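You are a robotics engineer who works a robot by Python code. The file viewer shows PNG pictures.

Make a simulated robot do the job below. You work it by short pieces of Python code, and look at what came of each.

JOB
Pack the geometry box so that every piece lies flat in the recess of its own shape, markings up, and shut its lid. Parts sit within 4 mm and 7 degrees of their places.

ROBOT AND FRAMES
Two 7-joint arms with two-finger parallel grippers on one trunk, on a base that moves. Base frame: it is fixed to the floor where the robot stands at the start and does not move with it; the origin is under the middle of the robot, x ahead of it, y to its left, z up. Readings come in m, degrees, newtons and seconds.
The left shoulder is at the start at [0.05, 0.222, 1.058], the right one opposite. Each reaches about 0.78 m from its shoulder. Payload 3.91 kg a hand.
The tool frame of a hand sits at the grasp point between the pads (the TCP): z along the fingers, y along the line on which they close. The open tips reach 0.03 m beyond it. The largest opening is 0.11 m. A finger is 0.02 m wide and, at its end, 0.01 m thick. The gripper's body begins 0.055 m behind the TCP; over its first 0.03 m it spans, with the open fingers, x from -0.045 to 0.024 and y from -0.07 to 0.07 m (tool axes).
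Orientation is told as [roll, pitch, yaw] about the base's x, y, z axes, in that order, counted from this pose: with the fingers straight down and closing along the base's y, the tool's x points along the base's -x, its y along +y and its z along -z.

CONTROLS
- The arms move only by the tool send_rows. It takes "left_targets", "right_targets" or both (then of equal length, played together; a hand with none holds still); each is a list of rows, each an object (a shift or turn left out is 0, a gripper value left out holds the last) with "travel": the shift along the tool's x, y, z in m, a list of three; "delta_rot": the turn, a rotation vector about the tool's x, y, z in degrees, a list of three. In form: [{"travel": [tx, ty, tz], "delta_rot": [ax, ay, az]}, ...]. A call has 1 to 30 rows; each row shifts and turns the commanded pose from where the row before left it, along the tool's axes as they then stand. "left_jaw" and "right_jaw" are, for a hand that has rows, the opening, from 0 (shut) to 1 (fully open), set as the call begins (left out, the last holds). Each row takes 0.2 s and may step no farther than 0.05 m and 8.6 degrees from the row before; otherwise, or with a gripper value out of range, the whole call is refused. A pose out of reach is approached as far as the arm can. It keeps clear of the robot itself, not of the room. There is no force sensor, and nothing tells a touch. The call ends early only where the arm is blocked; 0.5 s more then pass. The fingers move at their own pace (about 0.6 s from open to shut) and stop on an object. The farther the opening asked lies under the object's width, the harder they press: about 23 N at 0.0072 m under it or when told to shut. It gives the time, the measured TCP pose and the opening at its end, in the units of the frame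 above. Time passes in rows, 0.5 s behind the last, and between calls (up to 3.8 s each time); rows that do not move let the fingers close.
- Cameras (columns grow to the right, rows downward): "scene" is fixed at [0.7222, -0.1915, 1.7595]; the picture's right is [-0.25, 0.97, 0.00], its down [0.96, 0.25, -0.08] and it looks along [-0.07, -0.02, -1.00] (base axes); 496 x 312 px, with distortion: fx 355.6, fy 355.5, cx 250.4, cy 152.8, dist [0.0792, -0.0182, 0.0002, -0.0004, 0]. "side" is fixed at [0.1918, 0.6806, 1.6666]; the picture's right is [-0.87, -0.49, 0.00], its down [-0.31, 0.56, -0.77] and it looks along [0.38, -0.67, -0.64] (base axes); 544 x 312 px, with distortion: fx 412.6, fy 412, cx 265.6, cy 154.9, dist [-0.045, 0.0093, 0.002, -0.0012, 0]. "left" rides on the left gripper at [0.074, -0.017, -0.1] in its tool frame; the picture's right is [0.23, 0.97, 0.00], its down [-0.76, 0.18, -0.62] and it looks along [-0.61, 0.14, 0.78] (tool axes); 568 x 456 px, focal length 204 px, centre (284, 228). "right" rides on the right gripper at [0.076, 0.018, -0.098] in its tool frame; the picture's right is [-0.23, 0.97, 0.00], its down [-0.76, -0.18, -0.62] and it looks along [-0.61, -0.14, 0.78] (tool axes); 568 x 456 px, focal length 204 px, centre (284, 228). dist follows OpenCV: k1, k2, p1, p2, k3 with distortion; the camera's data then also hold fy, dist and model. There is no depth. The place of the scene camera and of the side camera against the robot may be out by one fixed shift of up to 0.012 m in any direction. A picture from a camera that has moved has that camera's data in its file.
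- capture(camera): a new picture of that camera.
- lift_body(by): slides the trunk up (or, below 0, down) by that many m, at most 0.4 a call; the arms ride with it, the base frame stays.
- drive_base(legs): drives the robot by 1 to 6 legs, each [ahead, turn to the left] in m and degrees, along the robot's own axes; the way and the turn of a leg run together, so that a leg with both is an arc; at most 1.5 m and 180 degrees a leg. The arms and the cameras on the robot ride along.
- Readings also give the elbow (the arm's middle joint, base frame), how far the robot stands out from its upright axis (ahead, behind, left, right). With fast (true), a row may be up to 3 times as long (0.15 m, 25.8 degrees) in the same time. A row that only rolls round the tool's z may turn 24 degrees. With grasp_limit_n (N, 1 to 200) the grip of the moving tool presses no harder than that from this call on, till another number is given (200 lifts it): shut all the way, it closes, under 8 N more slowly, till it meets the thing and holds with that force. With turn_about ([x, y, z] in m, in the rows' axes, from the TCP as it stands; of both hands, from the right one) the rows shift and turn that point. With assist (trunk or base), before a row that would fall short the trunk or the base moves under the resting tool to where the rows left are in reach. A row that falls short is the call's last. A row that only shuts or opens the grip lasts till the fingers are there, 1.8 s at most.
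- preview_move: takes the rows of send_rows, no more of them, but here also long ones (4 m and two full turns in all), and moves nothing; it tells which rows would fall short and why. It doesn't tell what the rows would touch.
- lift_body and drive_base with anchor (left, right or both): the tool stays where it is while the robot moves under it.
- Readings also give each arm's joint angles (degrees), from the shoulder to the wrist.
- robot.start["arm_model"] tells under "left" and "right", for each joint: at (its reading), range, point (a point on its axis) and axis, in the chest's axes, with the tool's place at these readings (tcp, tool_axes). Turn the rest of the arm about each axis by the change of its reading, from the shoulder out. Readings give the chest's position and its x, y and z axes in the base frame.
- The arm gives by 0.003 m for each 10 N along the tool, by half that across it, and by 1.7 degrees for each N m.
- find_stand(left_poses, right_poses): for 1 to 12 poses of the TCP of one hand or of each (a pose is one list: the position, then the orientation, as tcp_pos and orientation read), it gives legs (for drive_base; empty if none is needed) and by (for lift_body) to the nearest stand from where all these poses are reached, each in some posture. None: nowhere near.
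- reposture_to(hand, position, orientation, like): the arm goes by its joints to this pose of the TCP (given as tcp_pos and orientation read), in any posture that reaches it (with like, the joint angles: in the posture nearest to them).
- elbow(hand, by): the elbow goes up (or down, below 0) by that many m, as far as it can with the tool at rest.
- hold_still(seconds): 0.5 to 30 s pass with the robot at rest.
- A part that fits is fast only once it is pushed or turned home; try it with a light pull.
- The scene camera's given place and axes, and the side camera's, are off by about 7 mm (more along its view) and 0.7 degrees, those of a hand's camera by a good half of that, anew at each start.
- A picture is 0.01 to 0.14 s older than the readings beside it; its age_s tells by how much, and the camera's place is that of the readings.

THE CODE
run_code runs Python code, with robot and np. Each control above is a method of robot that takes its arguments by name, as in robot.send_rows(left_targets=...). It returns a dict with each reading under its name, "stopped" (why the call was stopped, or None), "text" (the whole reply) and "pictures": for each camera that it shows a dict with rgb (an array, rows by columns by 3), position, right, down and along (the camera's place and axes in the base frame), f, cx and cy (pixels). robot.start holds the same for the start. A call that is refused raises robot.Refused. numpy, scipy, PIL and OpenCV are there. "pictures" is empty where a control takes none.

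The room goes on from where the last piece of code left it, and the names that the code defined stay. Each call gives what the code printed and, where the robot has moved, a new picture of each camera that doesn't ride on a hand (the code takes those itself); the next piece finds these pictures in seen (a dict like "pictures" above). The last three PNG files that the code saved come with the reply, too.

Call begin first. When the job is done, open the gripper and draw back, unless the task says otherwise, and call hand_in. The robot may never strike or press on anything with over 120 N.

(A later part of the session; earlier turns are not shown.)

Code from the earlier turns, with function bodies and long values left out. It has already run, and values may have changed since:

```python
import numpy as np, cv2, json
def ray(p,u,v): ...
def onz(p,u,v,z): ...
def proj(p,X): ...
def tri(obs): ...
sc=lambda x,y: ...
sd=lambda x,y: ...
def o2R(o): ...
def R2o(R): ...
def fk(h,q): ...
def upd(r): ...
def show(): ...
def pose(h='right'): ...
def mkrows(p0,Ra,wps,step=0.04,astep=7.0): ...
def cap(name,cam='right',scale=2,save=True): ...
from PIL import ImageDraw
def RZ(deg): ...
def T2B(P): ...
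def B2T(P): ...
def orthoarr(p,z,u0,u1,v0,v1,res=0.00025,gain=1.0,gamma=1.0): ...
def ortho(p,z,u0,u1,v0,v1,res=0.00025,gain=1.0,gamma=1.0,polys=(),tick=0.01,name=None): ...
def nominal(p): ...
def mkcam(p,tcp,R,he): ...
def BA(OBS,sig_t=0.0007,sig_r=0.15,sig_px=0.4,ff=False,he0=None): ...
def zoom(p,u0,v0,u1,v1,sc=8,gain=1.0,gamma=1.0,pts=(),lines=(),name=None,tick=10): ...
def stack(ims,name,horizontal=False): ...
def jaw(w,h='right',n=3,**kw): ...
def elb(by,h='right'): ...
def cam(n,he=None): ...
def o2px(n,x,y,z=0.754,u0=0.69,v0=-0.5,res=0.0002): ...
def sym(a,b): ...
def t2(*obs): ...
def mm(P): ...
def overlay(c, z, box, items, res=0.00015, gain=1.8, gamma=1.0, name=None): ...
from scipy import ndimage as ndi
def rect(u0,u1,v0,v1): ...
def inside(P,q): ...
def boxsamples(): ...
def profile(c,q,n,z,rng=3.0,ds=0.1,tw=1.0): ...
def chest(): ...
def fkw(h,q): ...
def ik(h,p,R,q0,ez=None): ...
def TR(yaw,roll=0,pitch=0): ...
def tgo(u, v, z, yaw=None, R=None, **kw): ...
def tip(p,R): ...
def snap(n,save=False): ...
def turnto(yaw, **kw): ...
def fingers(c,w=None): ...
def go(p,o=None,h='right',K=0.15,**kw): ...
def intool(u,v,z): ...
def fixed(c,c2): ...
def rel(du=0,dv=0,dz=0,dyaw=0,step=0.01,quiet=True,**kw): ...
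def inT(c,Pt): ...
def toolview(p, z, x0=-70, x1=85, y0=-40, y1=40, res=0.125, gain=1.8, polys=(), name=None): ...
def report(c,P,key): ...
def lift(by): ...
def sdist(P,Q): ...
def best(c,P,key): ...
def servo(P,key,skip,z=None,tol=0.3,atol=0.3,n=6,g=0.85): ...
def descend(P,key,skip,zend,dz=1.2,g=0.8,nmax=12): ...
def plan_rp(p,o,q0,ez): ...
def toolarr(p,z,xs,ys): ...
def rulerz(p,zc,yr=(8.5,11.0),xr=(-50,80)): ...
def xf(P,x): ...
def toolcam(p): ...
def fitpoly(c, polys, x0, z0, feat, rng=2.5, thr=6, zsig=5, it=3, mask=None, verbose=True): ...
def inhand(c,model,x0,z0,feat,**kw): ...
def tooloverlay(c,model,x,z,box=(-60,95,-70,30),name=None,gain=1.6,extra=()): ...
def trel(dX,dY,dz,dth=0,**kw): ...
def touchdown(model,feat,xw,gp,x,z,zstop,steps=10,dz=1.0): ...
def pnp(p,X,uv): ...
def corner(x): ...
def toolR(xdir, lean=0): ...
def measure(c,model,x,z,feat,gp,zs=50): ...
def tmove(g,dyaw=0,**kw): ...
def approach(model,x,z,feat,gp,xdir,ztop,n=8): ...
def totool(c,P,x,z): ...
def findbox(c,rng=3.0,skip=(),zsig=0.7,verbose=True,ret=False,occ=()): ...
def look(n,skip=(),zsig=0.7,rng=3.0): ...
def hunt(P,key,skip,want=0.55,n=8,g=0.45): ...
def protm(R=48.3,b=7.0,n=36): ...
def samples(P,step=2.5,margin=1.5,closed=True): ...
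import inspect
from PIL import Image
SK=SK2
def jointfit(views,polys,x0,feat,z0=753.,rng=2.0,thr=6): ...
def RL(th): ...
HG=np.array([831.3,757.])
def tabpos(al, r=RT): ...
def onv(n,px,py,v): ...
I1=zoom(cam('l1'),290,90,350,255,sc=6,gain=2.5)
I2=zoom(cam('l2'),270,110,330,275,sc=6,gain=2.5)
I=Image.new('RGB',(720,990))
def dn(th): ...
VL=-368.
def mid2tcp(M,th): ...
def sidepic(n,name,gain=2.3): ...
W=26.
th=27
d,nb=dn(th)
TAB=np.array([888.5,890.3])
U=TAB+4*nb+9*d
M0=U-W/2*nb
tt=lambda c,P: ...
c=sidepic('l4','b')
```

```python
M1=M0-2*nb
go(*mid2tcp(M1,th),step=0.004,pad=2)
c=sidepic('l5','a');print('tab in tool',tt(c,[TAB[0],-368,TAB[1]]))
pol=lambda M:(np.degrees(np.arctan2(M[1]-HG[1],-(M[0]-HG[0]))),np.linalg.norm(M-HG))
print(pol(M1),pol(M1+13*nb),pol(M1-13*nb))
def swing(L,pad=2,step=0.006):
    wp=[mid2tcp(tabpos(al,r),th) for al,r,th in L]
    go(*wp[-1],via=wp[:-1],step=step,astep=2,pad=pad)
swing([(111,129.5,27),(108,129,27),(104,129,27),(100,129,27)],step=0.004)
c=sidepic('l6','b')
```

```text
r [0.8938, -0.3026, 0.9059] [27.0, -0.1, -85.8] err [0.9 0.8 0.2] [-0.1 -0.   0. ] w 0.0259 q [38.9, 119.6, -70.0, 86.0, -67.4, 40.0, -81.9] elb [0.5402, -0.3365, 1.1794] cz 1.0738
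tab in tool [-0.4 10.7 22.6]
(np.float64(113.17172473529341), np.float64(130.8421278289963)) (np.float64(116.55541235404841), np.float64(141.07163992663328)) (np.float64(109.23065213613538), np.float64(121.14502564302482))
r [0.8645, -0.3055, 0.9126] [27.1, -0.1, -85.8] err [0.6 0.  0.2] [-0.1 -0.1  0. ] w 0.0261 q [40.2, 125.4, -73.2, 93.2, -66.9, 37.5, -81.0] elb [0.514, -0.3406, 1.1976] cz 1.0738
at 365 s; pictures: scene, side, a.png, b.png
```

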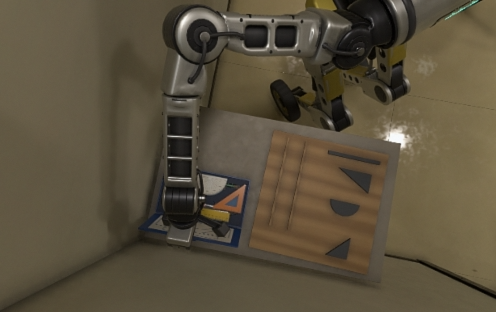

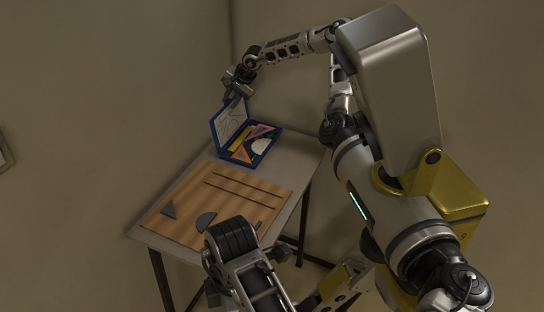

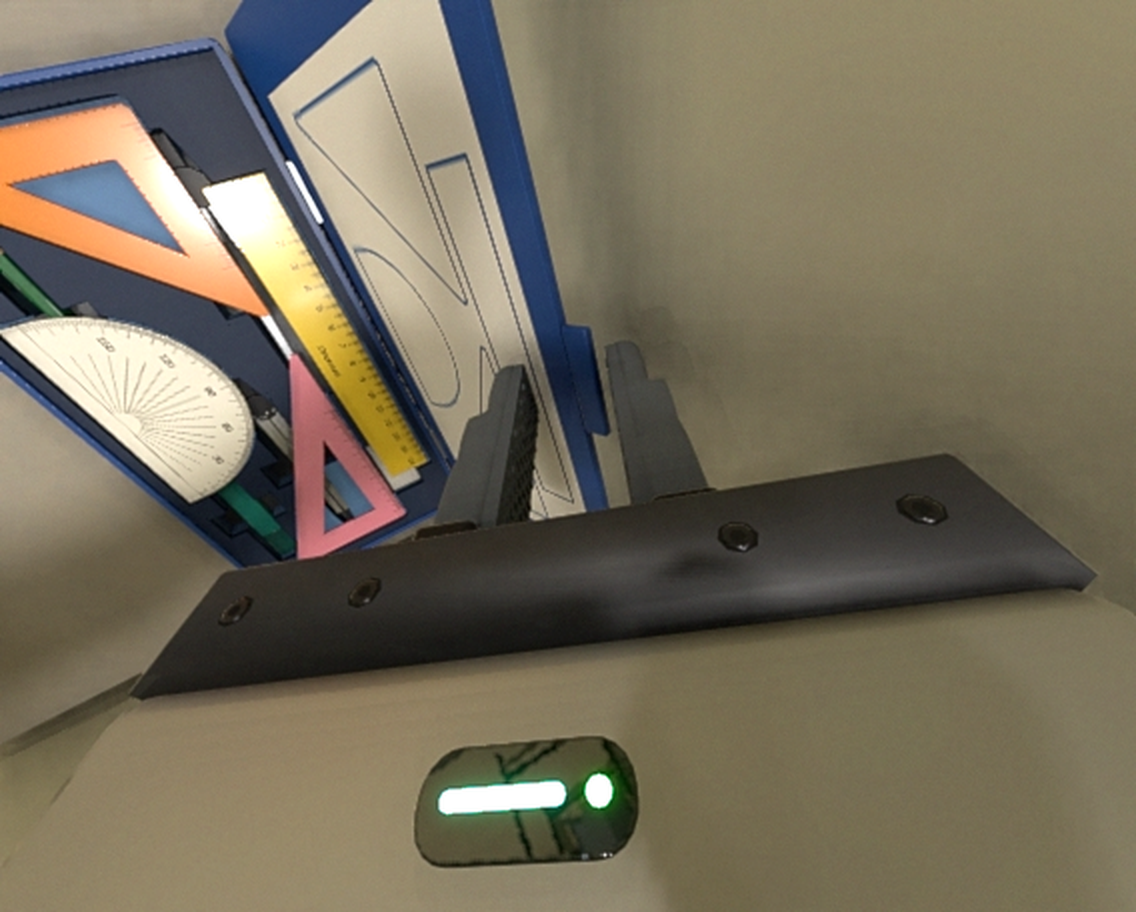

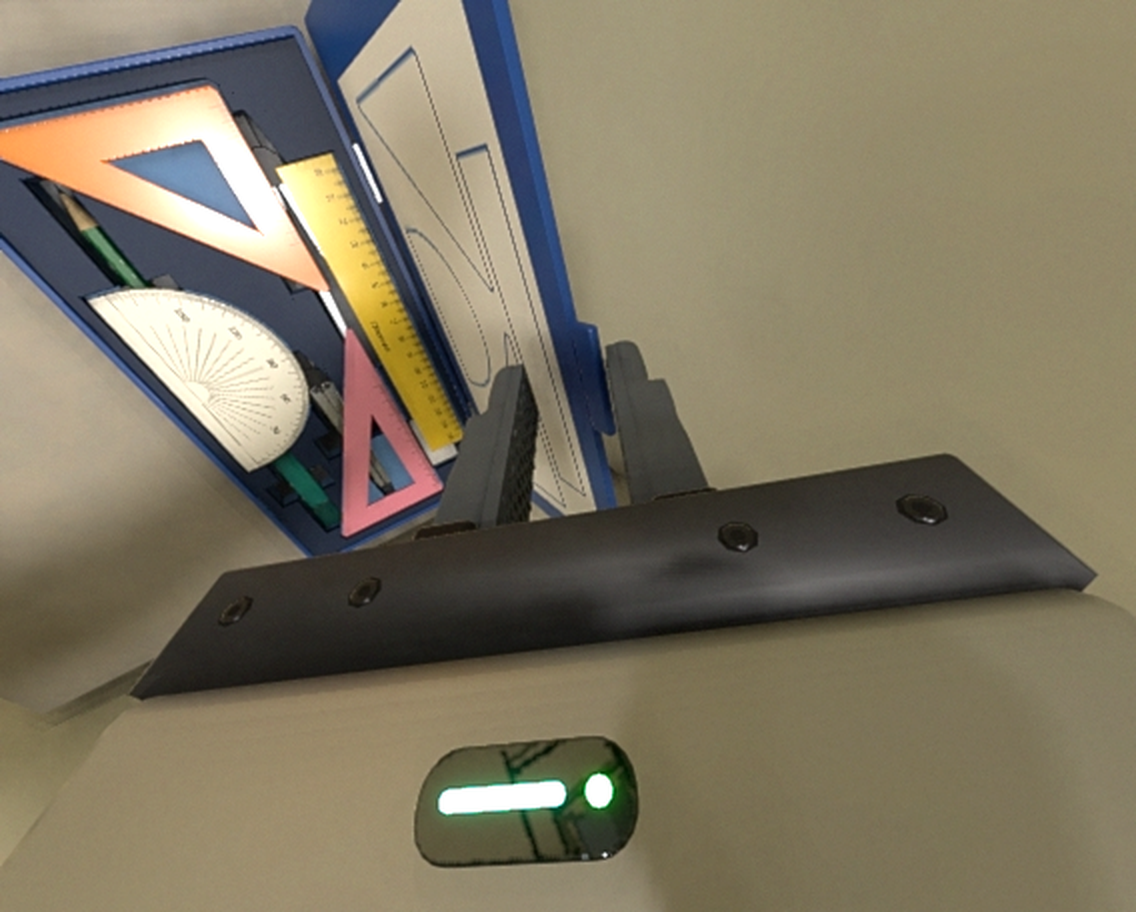

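```python
c=look('l6b',skip=SK,rng=4)
swing([(96,129.5,27),(92,130,27)],step=0.005)
print(jaw(0.019,n=4))
swing([(88,130,27),(84,130,27),(80,130,27),(76,130,28),(72,130,29)],step=0.005)
c=sidepic('l7','a')
```

```text
box at du,dv 2.73 0.23 rot -0.10 dz -0.08  n 305 mad 0.19
tip [ 850.31 -368.17  885.67] ori [ 27.04  -0.11 -89.91] | cmd [ 852.95 -368.    885.72] w 0.0261
r [0.8468, -0.3074, 0.9147] [27.0, -0.1, -85.9] err [ 0.7 -0.5 -0.6] [-0.1 -0.  -0.1] w 0.0261 q [41.0, 128.7, -75.0, 97.2, -66.9, 36.2, -80.6] elb [0.4989, -0.3461, 1.204] cz 1.0738
0.019
r [0.8004, -0.3107, 0.9098] [28.9, 0.1, -85.9] err [-0.2 -0.5  1.3] [ 0.1  0.1 -0.1] w 0.019 q [43.1, 136.5, -81.7, 107.9, -69.0, 28.6, -79.2] elb [0.4637, -0.3451, 1.2231] cz 1.0738
at 370 s; pictures: scene, side, a.png
```

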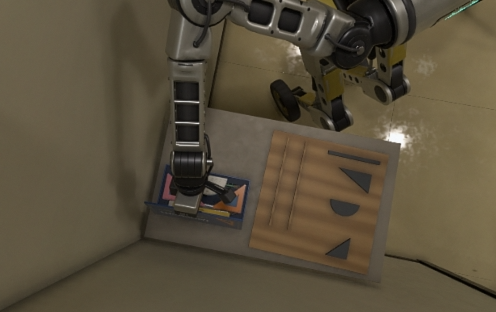

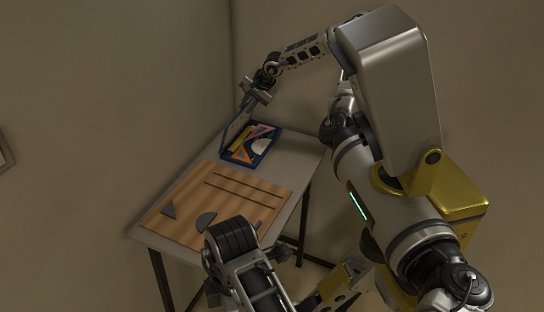

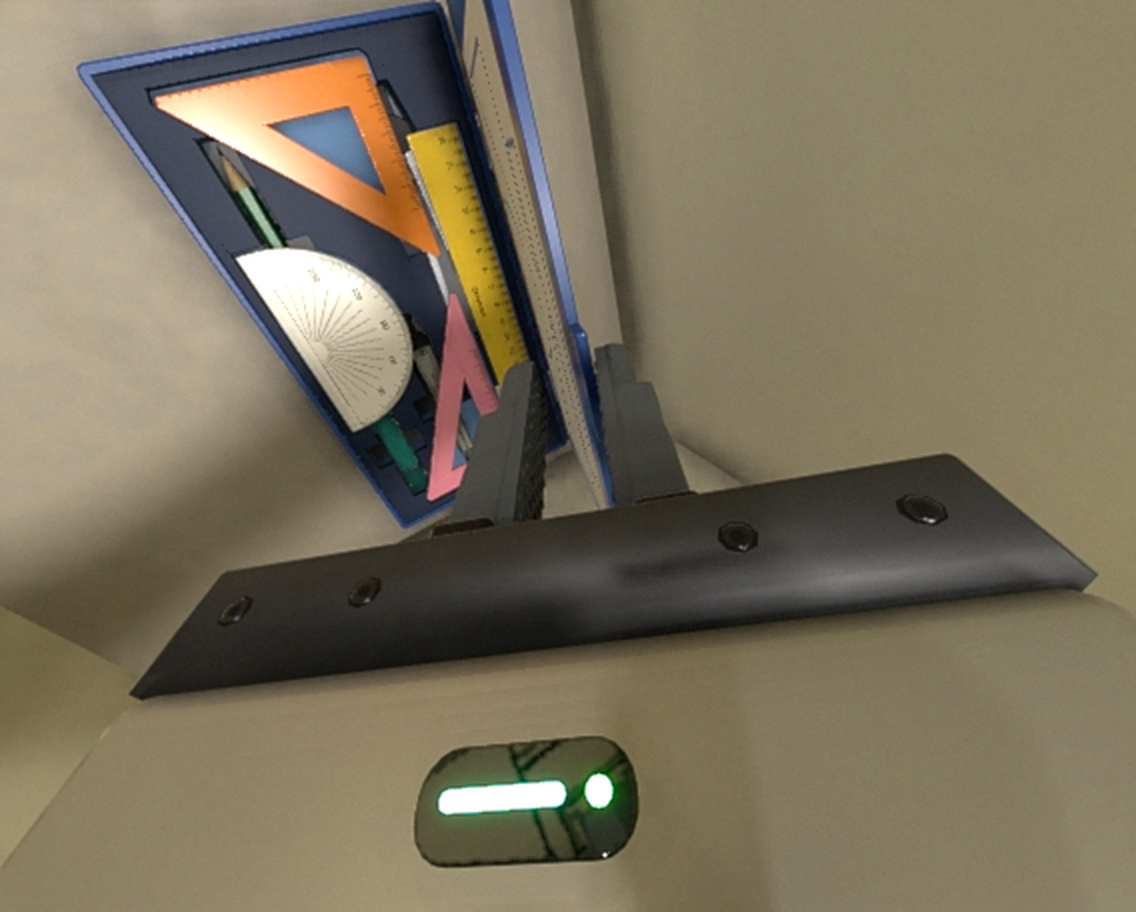

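```python
c=look('l7b',skip=SK,rng=4)
swing([(66,131,29),(60,132,30),(54,133,30),(48,134,30),(42,135,30),(38,135.5,30)],step=0.006)
c=sidepic('l8','a')
```

```text
box at du,dv 2.79 -0.24 rot -0.22 dz -0.34  n 246 mad 0.19
tip [ 787.24 -367.74  883.62] ori [ 2.890e+01  7.000e-02 -8.982e+01] | cmd [ 790.2  -368.07  882.45] w 0.019
r [0.7322, -0.316, 0.8669] [30.3, -0.1, -85.8] err [-1.4 -0.9 -1.1] [-0.1 -0.3  0. ] w 0.0192 q [39.0, 142.1, -94.9, 119.9, -79.3, 10.3, -72.4] elb [0.4467, -0.3307, 1.2464] cz 1.0738
at 374 s; pictures: scene, side, a.png
```

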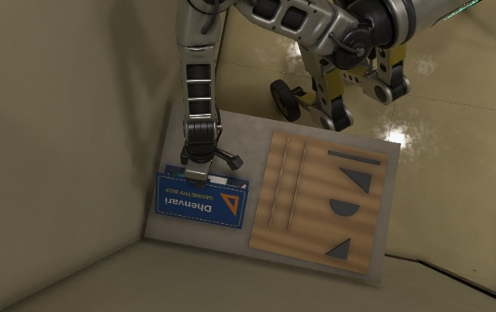

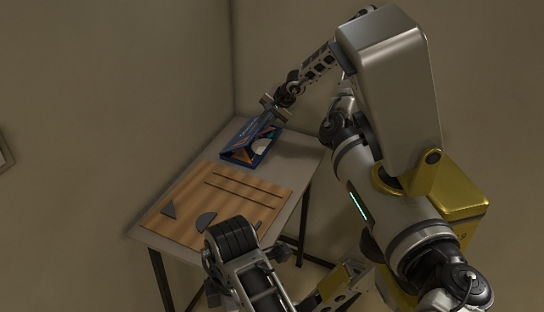

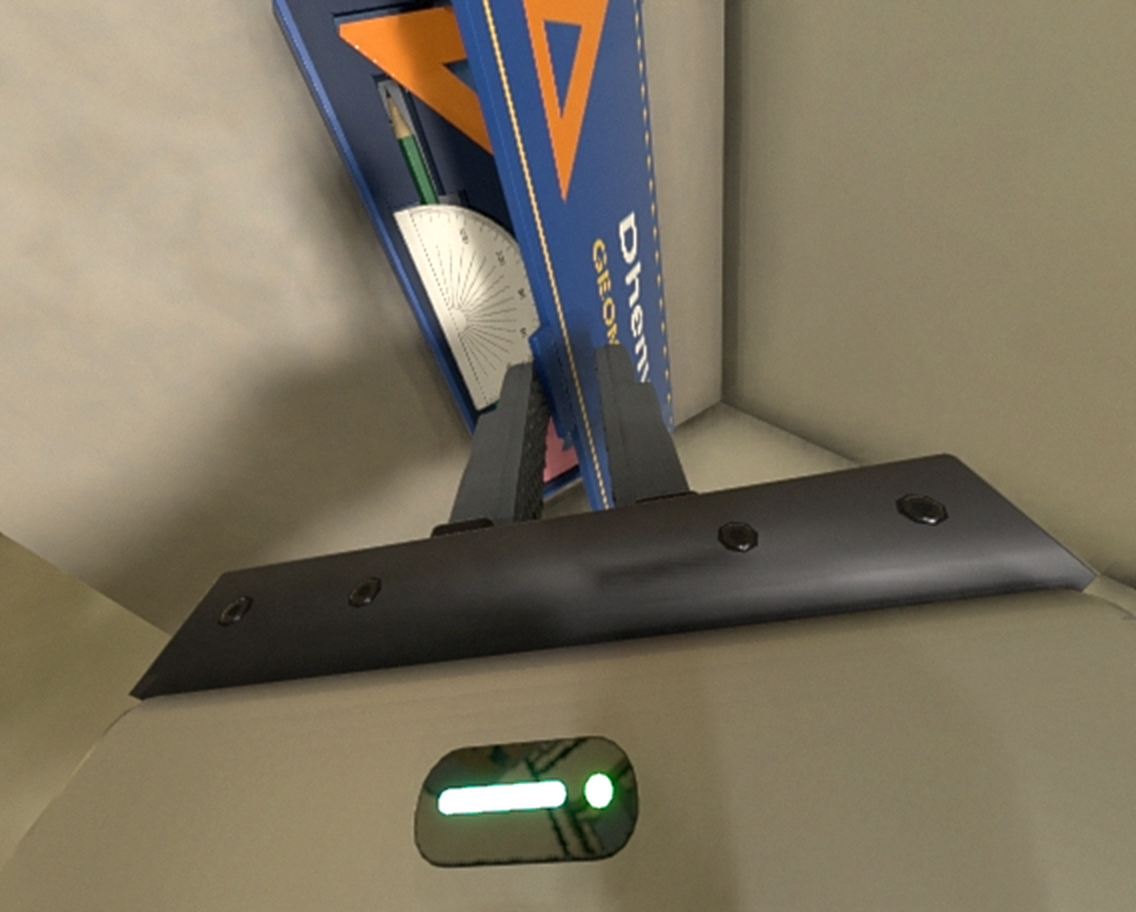

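```python
def lowfing(al,th,w,ins=7):
    d,nb=dn(th);return mid2tcp(tabpos(al,145)+ins*d+w/2*nb,th)
def lower(L,w,pad=2,step=0.005,**kw):
    wp=[lowfing(al,th,w) for al,th in L]
    go(*wp[-1],via=wp[:-1],step=step,astep=2,pad=pad,**kw)
lower([(32,30),(28,30),(24,31)],26,jaw=0.026/0.11)
c=sidepic('l9','a')
lower([(20,32),(16,33),(12,34),(9,35)],26)
c=sidepic('l10','b')
```

```text
r [0.722, -0.3155, 0.843] [31.0, 0.2, -85.9] err [-0.3  0.5 -1. ] [ 0.2  0.  -0.1] w 0.0261 q [20.0, 137.8, -96.0, 120.8, -77.5, -10.0, -68.0] elb [0.5054, -0.2968, 1.2677] cz 1.0738
r [0.7094, -0.3171, 0.8075] [35.0, -0.3, -85.8] err [-0.2 -0.2  0. ] [-0.3 -0.   0. ] w 0.0261 q [12.6, 129.9, -99.9, 121.3, -62.7, -26.8, -82.6] elb [0.5458, -0.2928, 1.2439] cz 1.0738
at 379 s; pictures: scene, side, a.png, b.png
```

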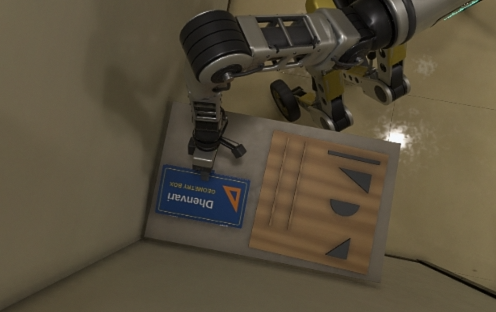

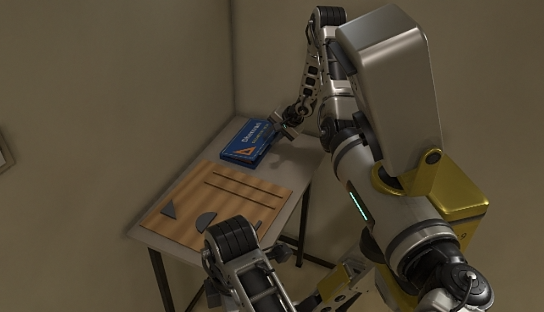

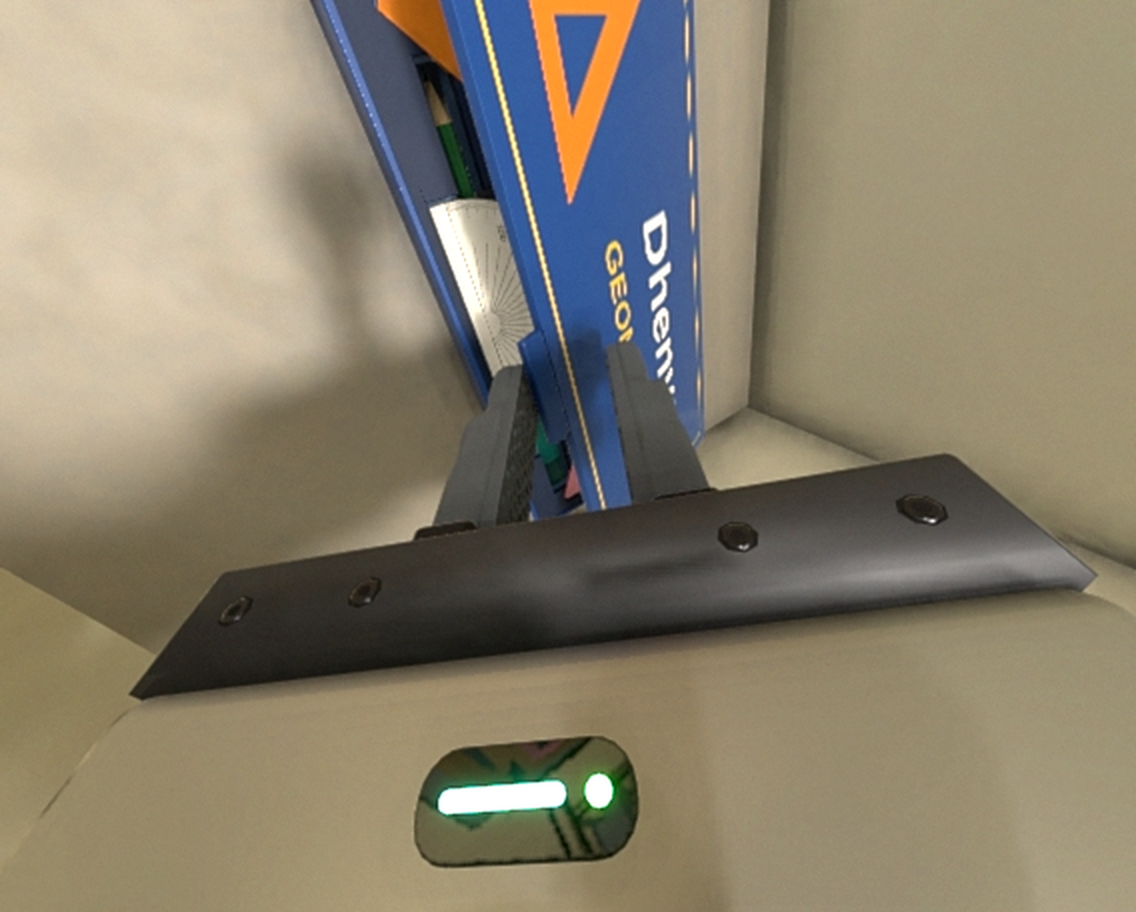

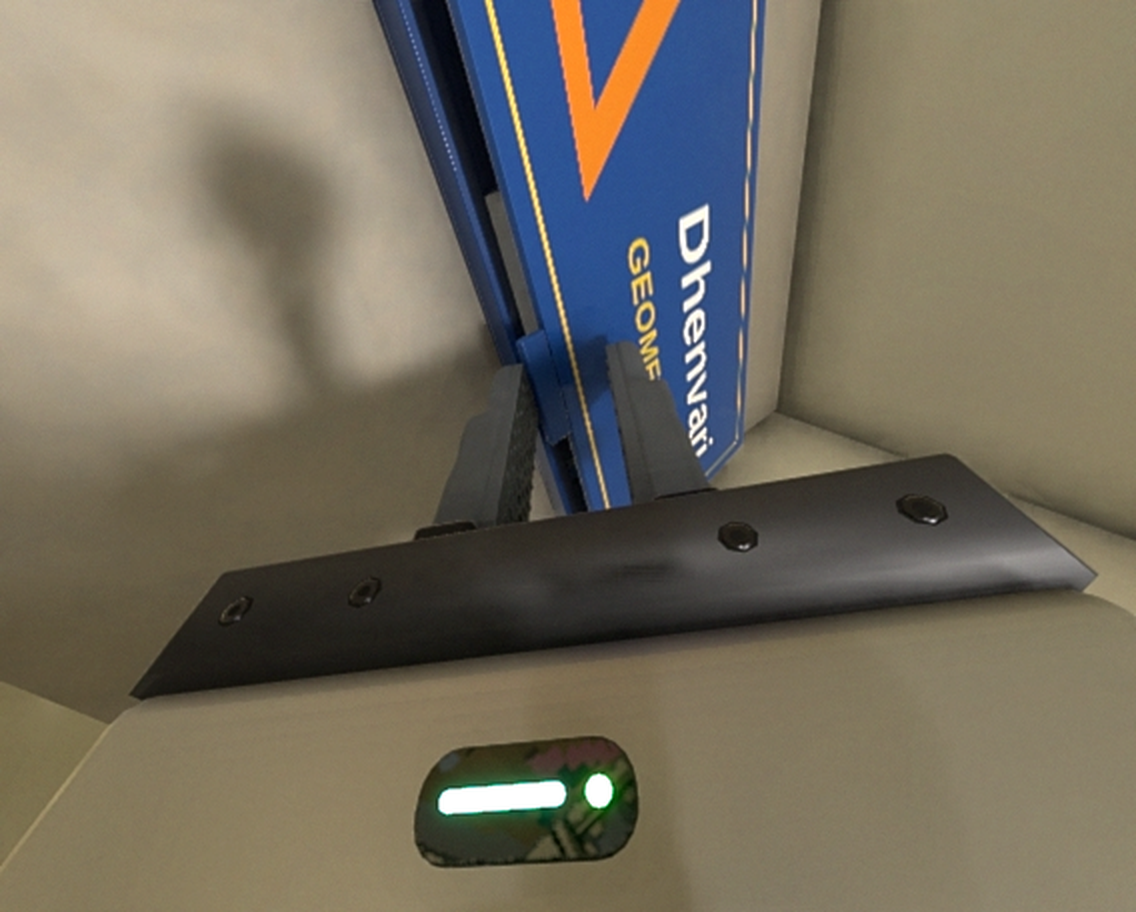

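```python
lower([(6,35),(3,35),(0,35)],26,step=0.003)
c=sidepic('l11','a')
rel(-7,0,0,pad=1,step=0.003)
rel(-10,0,12,pad=1,step=0.006)
rel(-5,0,25,pad=2,step=0.012)
c=sidepic('l12','b')
```

```text
r [0.7069, -0.317, 0.7846] [34.8, -0.2, -85.8] err [-0.9  0.  -0.2] [-0.2  0.2 -0. ] w 0.0261 q [11.6, 125.0, -100.6, 119.5, -59.5, -29.9, -85.7] elb [0.5637, -0.3005, 1.2248] cz 1.0738
at 384 s; pictures: scene, side, a.png, b.png
```

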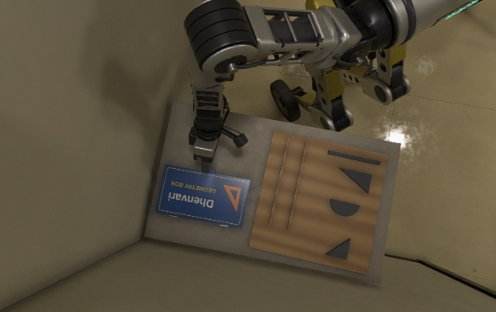

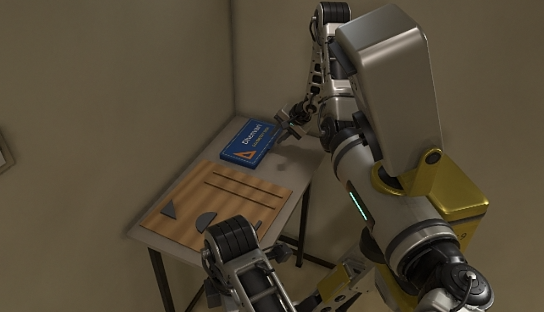

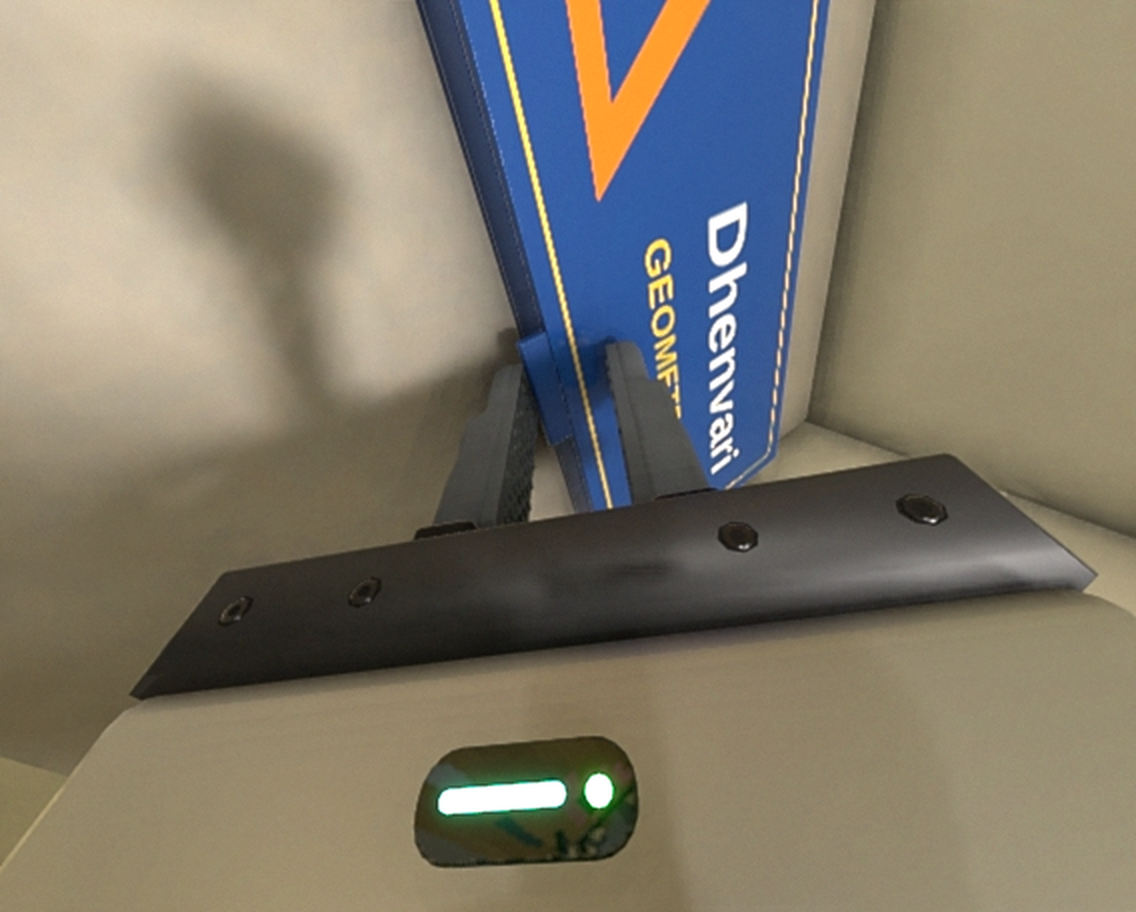

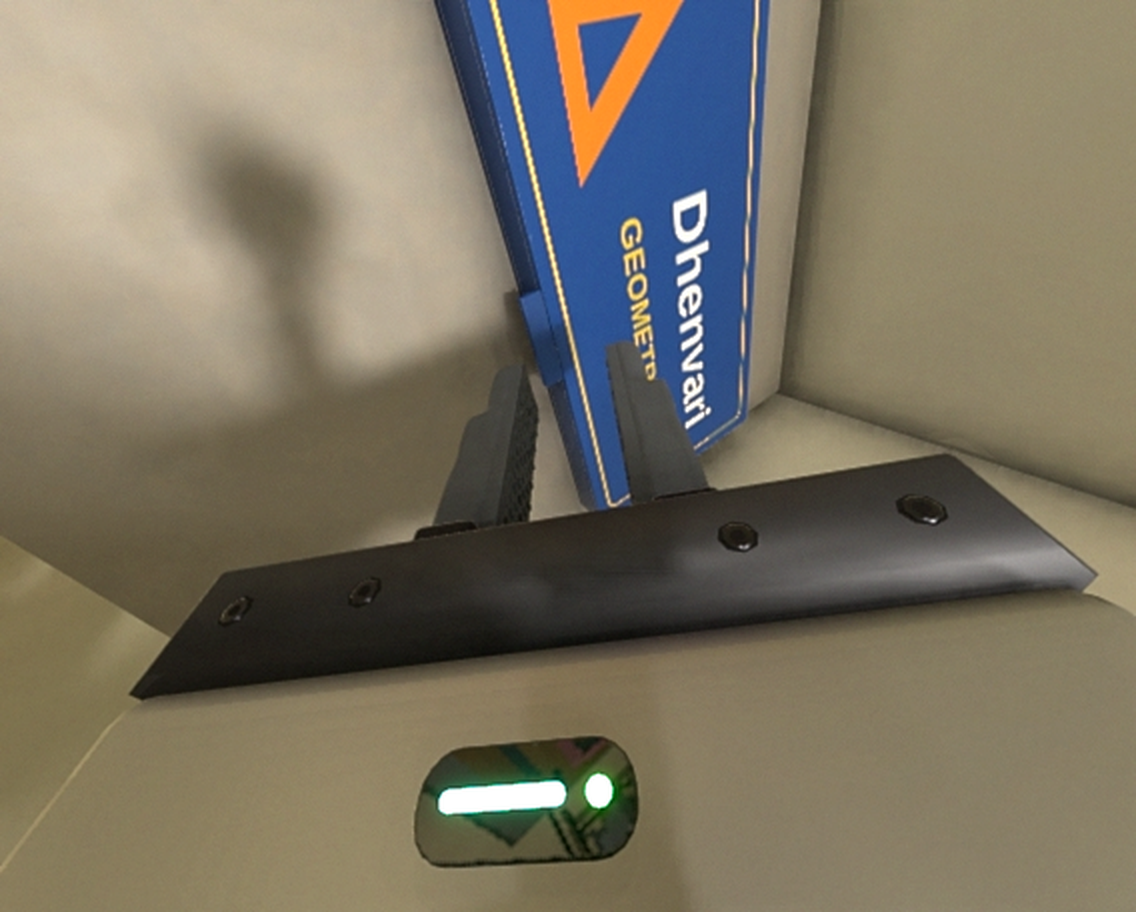

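```python
tgo(672,-300,790,R=RL(50),step=0.02,pad=3)
c=snap('m1')
tgo(672,-235,790,R=RL(50),step=0.02,pad=3)
c=snap('m2')
for n,nm in [('m1','a'),('m2','b')]:
    zoom(cam(n),190,0,440,260,sc=4,gain=2.4,name=nm,tick=20)
```

```text
r [0.6691, -0.251, 0.8092] [50.1, 0.1, -85.7] err [-0.1  0.7 -0.1] [ 0.1 -0.1  0.1] w 0.026 q [13.7, 123.0, -107.0, 137.3, -50.3, -59.5, -104.7] elb [0.5612, -0.3048, 1.2136] cz 1.0738
Traceback (most recent call last):
  File "code118", line 3, in <module>
    tgo(672,-235,790,R=RL(50),step=0.02,pad=3)
    ~~~^^^^^^^^^^^^^^^^^^^^^^^^^^^^^^^^^^^^^^^
  File "code23", line 15, in tgo
    return go(T2B([u,v,z])/1000-R[:,2]*0.03,R,**kw)
  File "code26", line 3, in go
    r=_go(p,o,h,**kw)
  File "code8", line 15, in go
    raise RuntimeError('PREVIEW: '+pv['text'])
RuntimeError: PREVIEW: right hand would fall short: row 4 (row 4: joint 4 at its end (1 is at the shoulder); short by 0.017 m and 0.0 degrees; the last pose is in reach with the trunk moved by 0.05 m; with assist the robot looks for a place from which the rows are in reach)
at 386 s; pictures: scene, side
```

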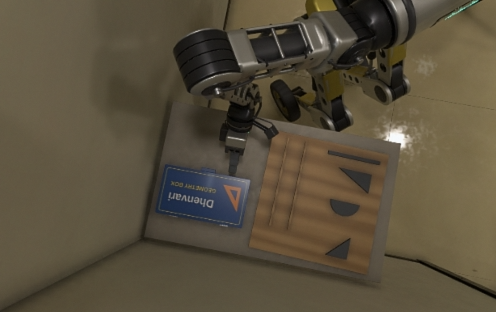

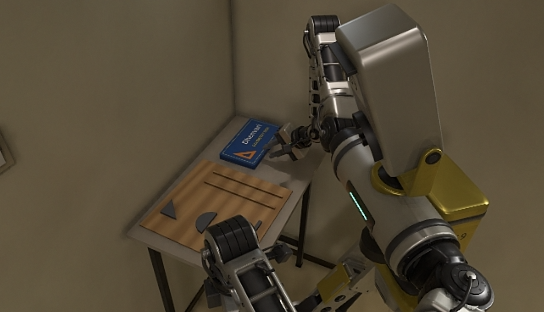

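```python
zoom(cam('m1'),190,40,440,280,sc=4,gain=2.4,name='a',tick=20)
tgo(740,-290,810,R=RL(15),step=0.025,jaw=0.6)
tgo(760,-240,790,R=toolR(np.array([0,1.]),25),step=0.02,pad=4)
c=snap('m3')
zoom(c,130,80,460,260,sc=4,gain=2.4,name='b',tick=20)
```

```text
r [0.7524, -0.2351, 0.8402] [14.9, 0.0, -86.1] err [0.9 0.5 1.2] [-0.   0.1 -0.3] w 0.0661 q [-3.5, 137.6, -66.6, 118.3, -27.1, 9.0, -96.8] elb [0.5692, -0.2313, 1.2827] cz 1.0738
r [0.7747, -0.1717, 0.8185] [0.2, -25.2, -86.2] err [ 0.1 -0.7  1.3] [-0.2 -0.2 -0.3] w 0.0661 q [-39.0, 146.3, -31.5, 109.0, -57.5, 32.9, -41.8] elb [0.6447, -0.1011, 1.2518] cz 1.0738
at 389 s; pictures: scene, side, a.png, b.png
```

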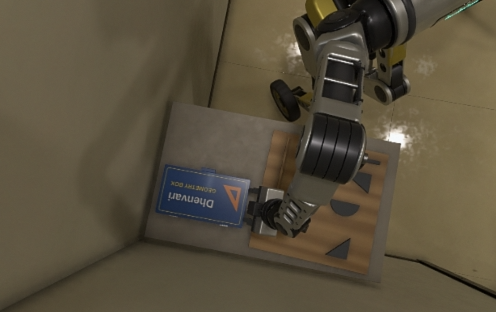

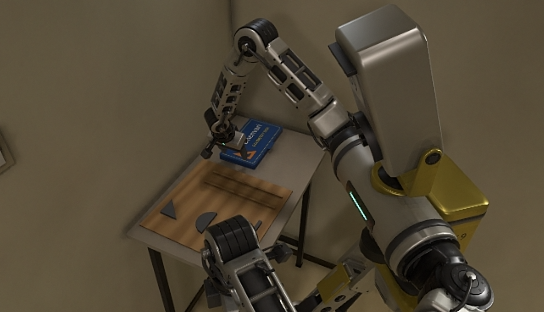

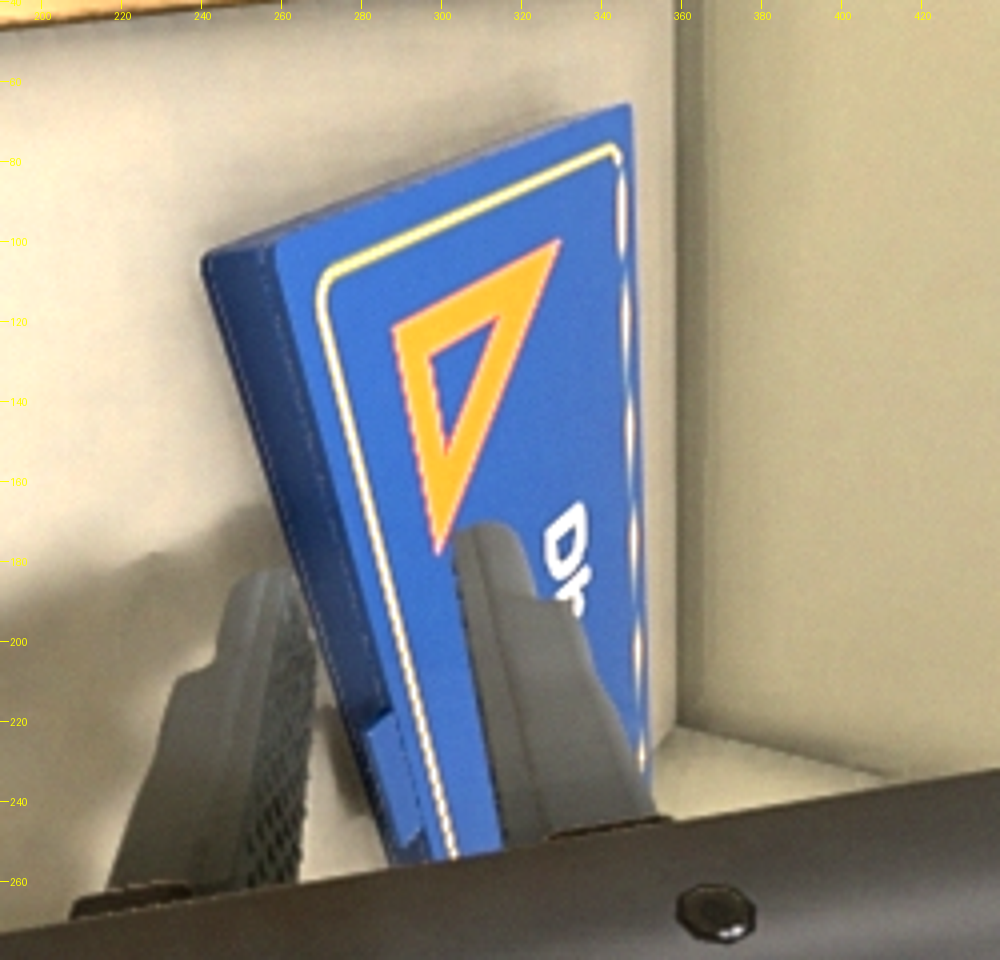

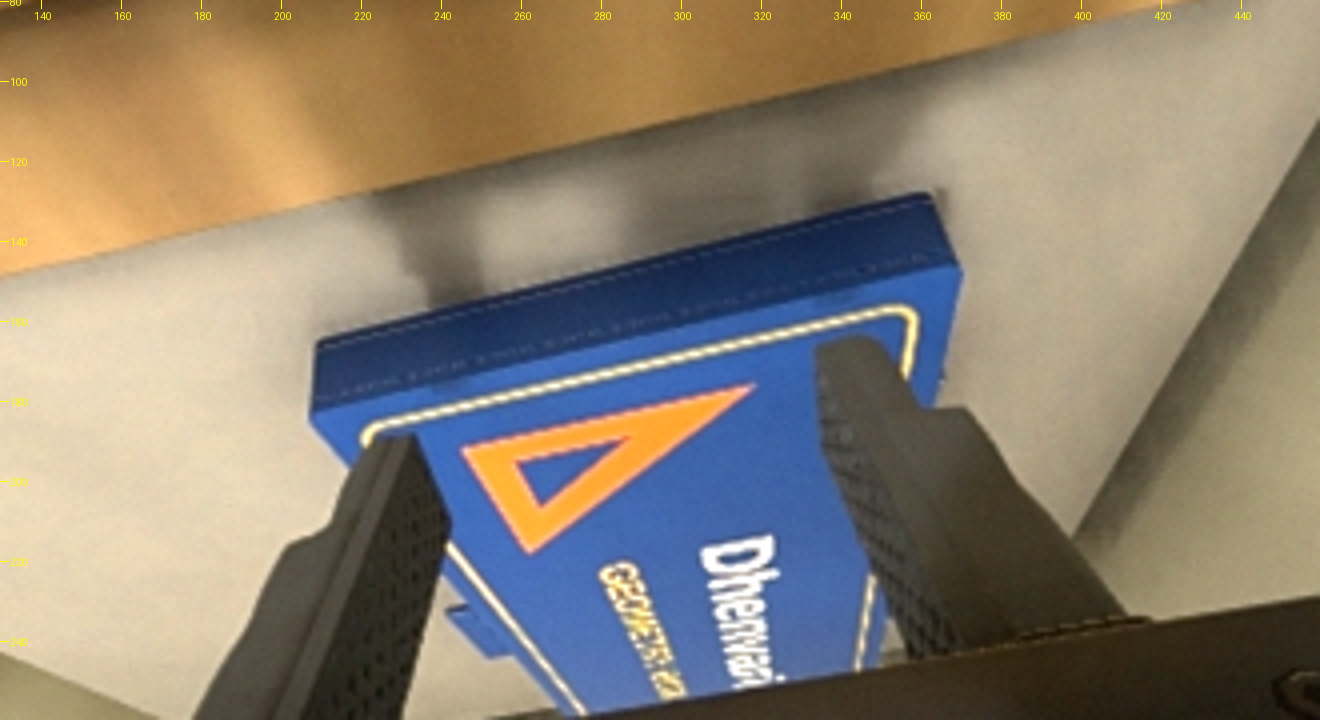

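```python
import cv2
c=cam('m3')
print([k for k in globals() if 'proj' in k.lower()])
def prj(c,P):
    B=np.array([T2B(p) for p in P])/1000-c['position'];x=B@c['right'];y=B@c['down'];z=B@c['along']
    return c['cx']+c['f']*x/z,c['cy']+c['f']*y/z
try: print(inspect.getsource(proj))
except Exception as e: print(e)
us=np.arange(685,840,0.125);zs=np.arange(772,730,-0.125);Ug,Zg=np.meshgrid(us,zs)
P=np.stack([Ug.ravel(),np.full(Ug.size,-246.7),Zg.ravel()],1)
B=(P@RZ(4.2).T)/1000-c['position'];px=c['cx']+c['f']*(B@c['right'])/(B@c['along']);py=c['cy']+c['f']*(B@c['down'])/(B@c['along'])
im=cv2.remap(c['rgb'],px.reshape(Ug.shape).astype(np.float32),py.reshape(Ug.shape).astype(np.float32),cv2.INTER_CUBIC)
I=Image.fromarray(np.clip(im*3.5,0,255).astype(np.uint8));d_=ImageDraw.Draw(I)
for z_ in range(735,772,5): d_.line([(0,(772-z_)*8),(12,(772-z_)*8)],fill='red');d_.text((14,(772-z_)*8-5),str(z_),fill='red')
I.save('a.png')
for u0 in range(702,826,15):
    col=im[:,int((u0-685-4)*8):int((u0-685+4)*8)].astype(float).mean(1)
    gb=ndi.gaussian_filter1d(col[:,2],3,order=1);gr=ndi.gaussian_filter1d(col[:,0],3,order=1)
    m=(zs>755)&(zs<764);m2=zs<745
    a=zs[m][np.argmin(gb[m])];b=zs[m2][np.argmax(gr[m2])];print(u0,a,b,a-b)
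```

```text
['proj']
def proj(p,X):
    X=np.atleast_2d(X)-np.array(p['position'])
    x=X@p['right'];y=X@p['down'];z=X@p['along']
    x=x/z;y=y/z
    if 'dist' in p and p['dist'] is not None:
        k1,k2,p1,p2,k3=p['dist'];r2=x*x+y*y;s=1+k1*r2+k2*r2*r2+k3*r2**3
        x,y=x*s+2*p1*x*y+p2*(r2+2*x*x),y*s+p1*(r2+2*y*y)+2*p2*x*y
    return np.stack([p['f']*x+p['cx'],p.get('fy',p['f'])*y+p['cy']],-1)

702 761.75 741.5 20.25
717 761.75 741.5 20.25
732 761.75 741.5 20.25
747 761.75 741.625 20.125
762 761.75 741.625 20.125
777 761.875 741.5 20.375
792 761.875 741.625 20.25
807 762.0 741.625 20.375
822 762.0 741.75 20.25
at 389 s; pictures: a.png
```

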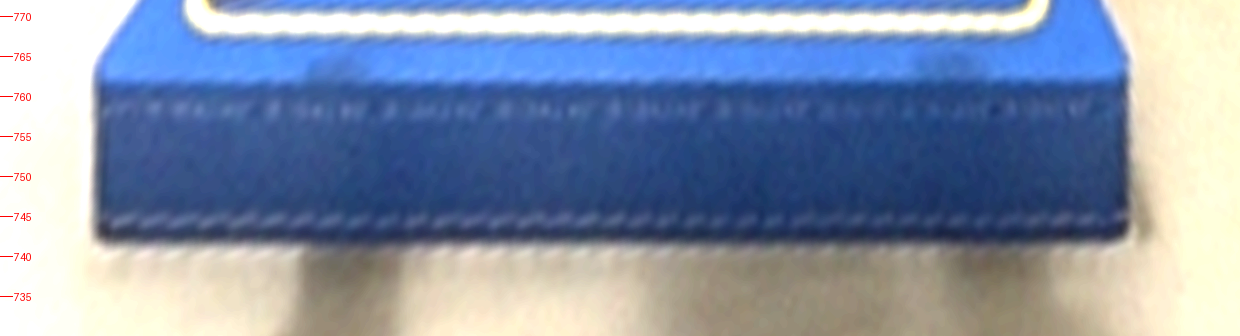

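```python
tgo(745,-300,800,yaw=-90,step=0.02,jaw=0.0)
tgo(707,-368,785,yaw=-90,step=0.02,pad=2)
print(jaw(0.0,n=3))
tgo(707,-368,766,yaw=-90,step=0.008,pad=2)
c0=snap('p0')
for z_ in [762,760,758]:
    tgo(707,-368,z_,yaw=-90,step=0.002,pad=2,K=0,quiet=True);print(z_,tip(*pose('right')).round(1))
c1=snap('p1')
tgo(707,-368,770,yaw=-90,step=0.005,K=0,quiet=True)
tgo(730,-350,830,yaw=-90,step=0.02,pad=2,jaw=1.0)
I=Image.new('RGB',(1200,900));I.paste(zoom(c0,210,60,360,285,sc=4,gain=2.3,tick=20),(0,0));I.paste(zoom(c1,210,60,360,285,sc=4,gain=2.3,tick=20),(600,0));I.save('a.png')
```

```text
r [0.7647, -0.2439, 0.8291] [-0.1, 0.0, -85.8] err [-0.3  0.7 -0.9] [-0.   0.1  0. ] w 0.042 q [5.6, 126.4, -62.0, 103.8, -48.2, 38.5, -80.2] elb [0.5772, -0.2759, 1.2383] cz 1.0741
r [0.7315, -0.3161, 0.8154] [0.2, 0.0, -86.1] err [-0.6 -0.9  0.4] [ 0.  -0.2 -0.3] w 0.0042 q [16.6, 126.7, -80.1, 102.1, -45.1, 35.5, -93.8] elb [0.5521, -0.301, 1.2302] cz 1.0742
0.0001
r [0.7324, -0.3143, 0.7946] [0.2, 0.0, -86.1] err [ 0.3  0.9 -1.4] [ 0.  -0.2 -0.3] w 0.0001 q [15.7, 123.7, -80.8, 101.0, -46.0, 33.1, -93.0] elb [0.5604, -0.3042, 1.2185] cz 1.0742
762 [ 706.3 -367.7  761.7]
760 [ 706.3 -367.7  761.7]
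758 [ 706.2 -367.7  761.7]
r [0.7532, -0.2961, 0.8604] [0.3, -0.1, -86.0] err [-0.5 -0.5  0.4] [-0.1 -0.3 -0.2] w 0.11 q [15.6, 130.7, -72.2, 101.4, -44.2, 43.3, -91.2] elb [0.5436, -0.2904, 1.2462] cz 1.0735
at 399 s; pictures: scene, side, a.png
```

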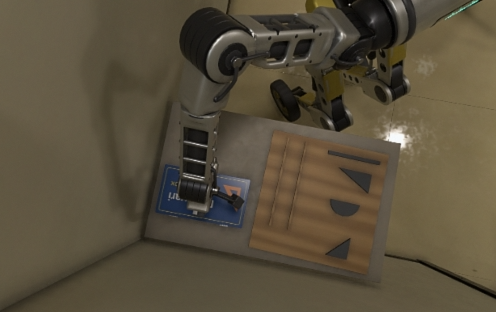

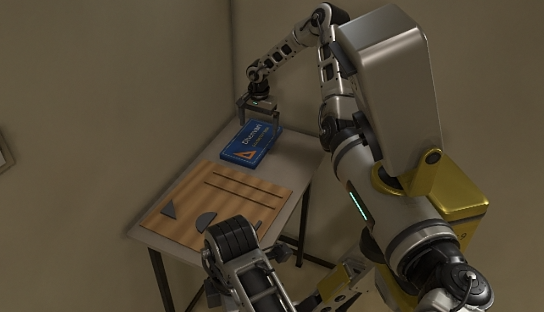

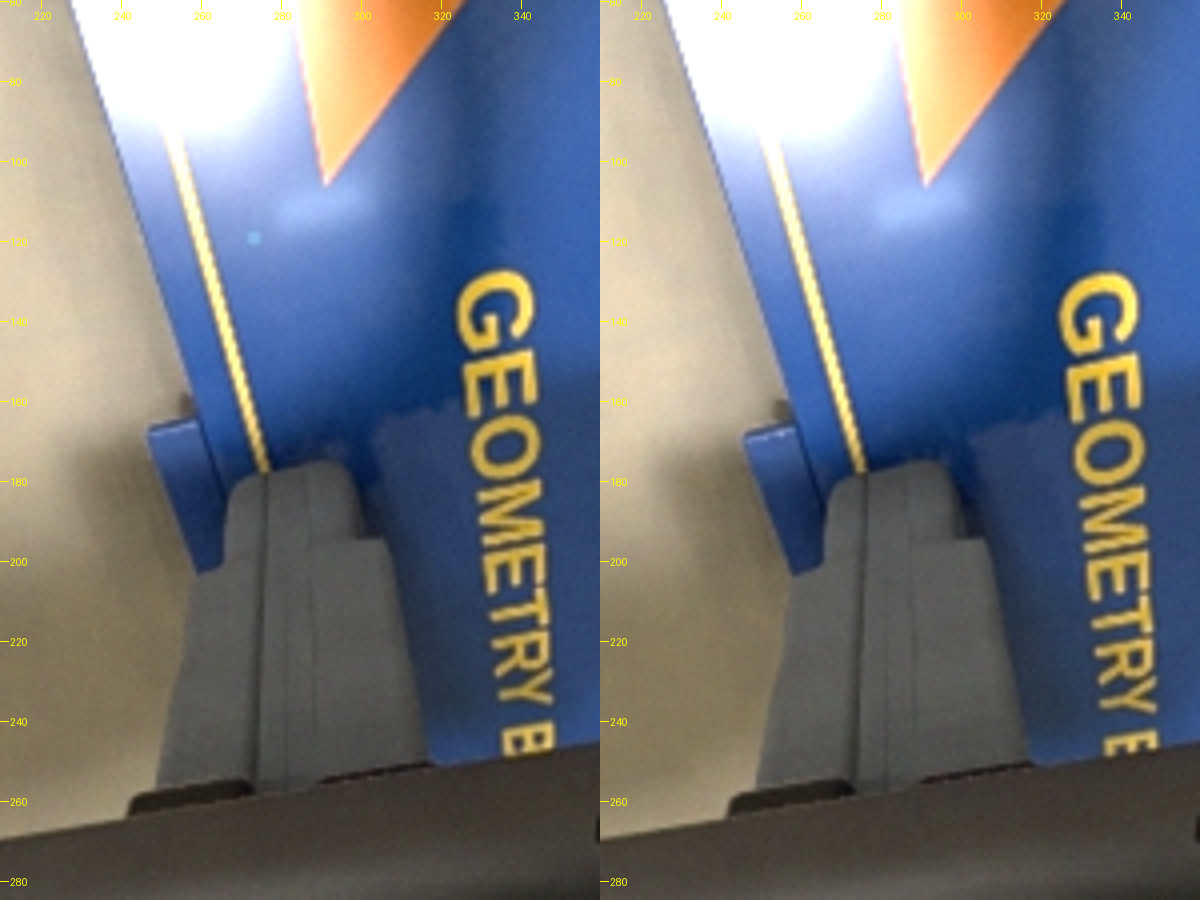

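```python
tgo(760,-290,900,yaw=-90,step=0.03,pad=2)
c=snap('end1');Image.fromarray(np.clip(c['rgb']*1.7,0,255).astype(np.uint8)).resize((1136,912),Image.LANCZOS).save('a.png')
lift(0.12)
robot.hold_still(seconds=2)
s=robot.capture(camera='side')['pictures']['side']['rgb']
Image.fromarray(np.clip(s[60:280,110:350]*1.6,0,255).astype(np.uint8)).resize((1080,990),Image.LANCZOS).save('b.png')
show()
```

```text
r [0.7779, -0.2321, 0.9289] [0.3, -0.2, -86.0] err [-1.3  1.5 -1.1] [-0.2 -0.3 -0.2] w 0.11 q [10.8, 136.6, -55.6, 102.3, -41.9, 53.4, -82.4] elb [0.54, -0.2648, 1.2776] cz 1.0735
None [0.2144, 0.0304, 1.1932] [0.7779, -0.2309, 1.0487] [-0.436, 0.047]
{'stopped': None, 'clock': 402.7, 'right_tcp_pos': [0.7779, -0.2309, 1.0487], 'right_orientation': [0.2, -0.1, -86.0], 'right_grip_width': 0.11, 'right_joint angles': [9.8, 137.1, -55.7, 102.2, -40.6, 53.0, -83.4], 'right_elbow': [0.5429, -0.2626, 1.3991], 'robot x, y, heading': [0.2167, 0.0362, 44.4], 'chest position': [0.2144, 0.0304, 1.1932]}
at 405 s; pictures: scene, side, a.png, b.png
```

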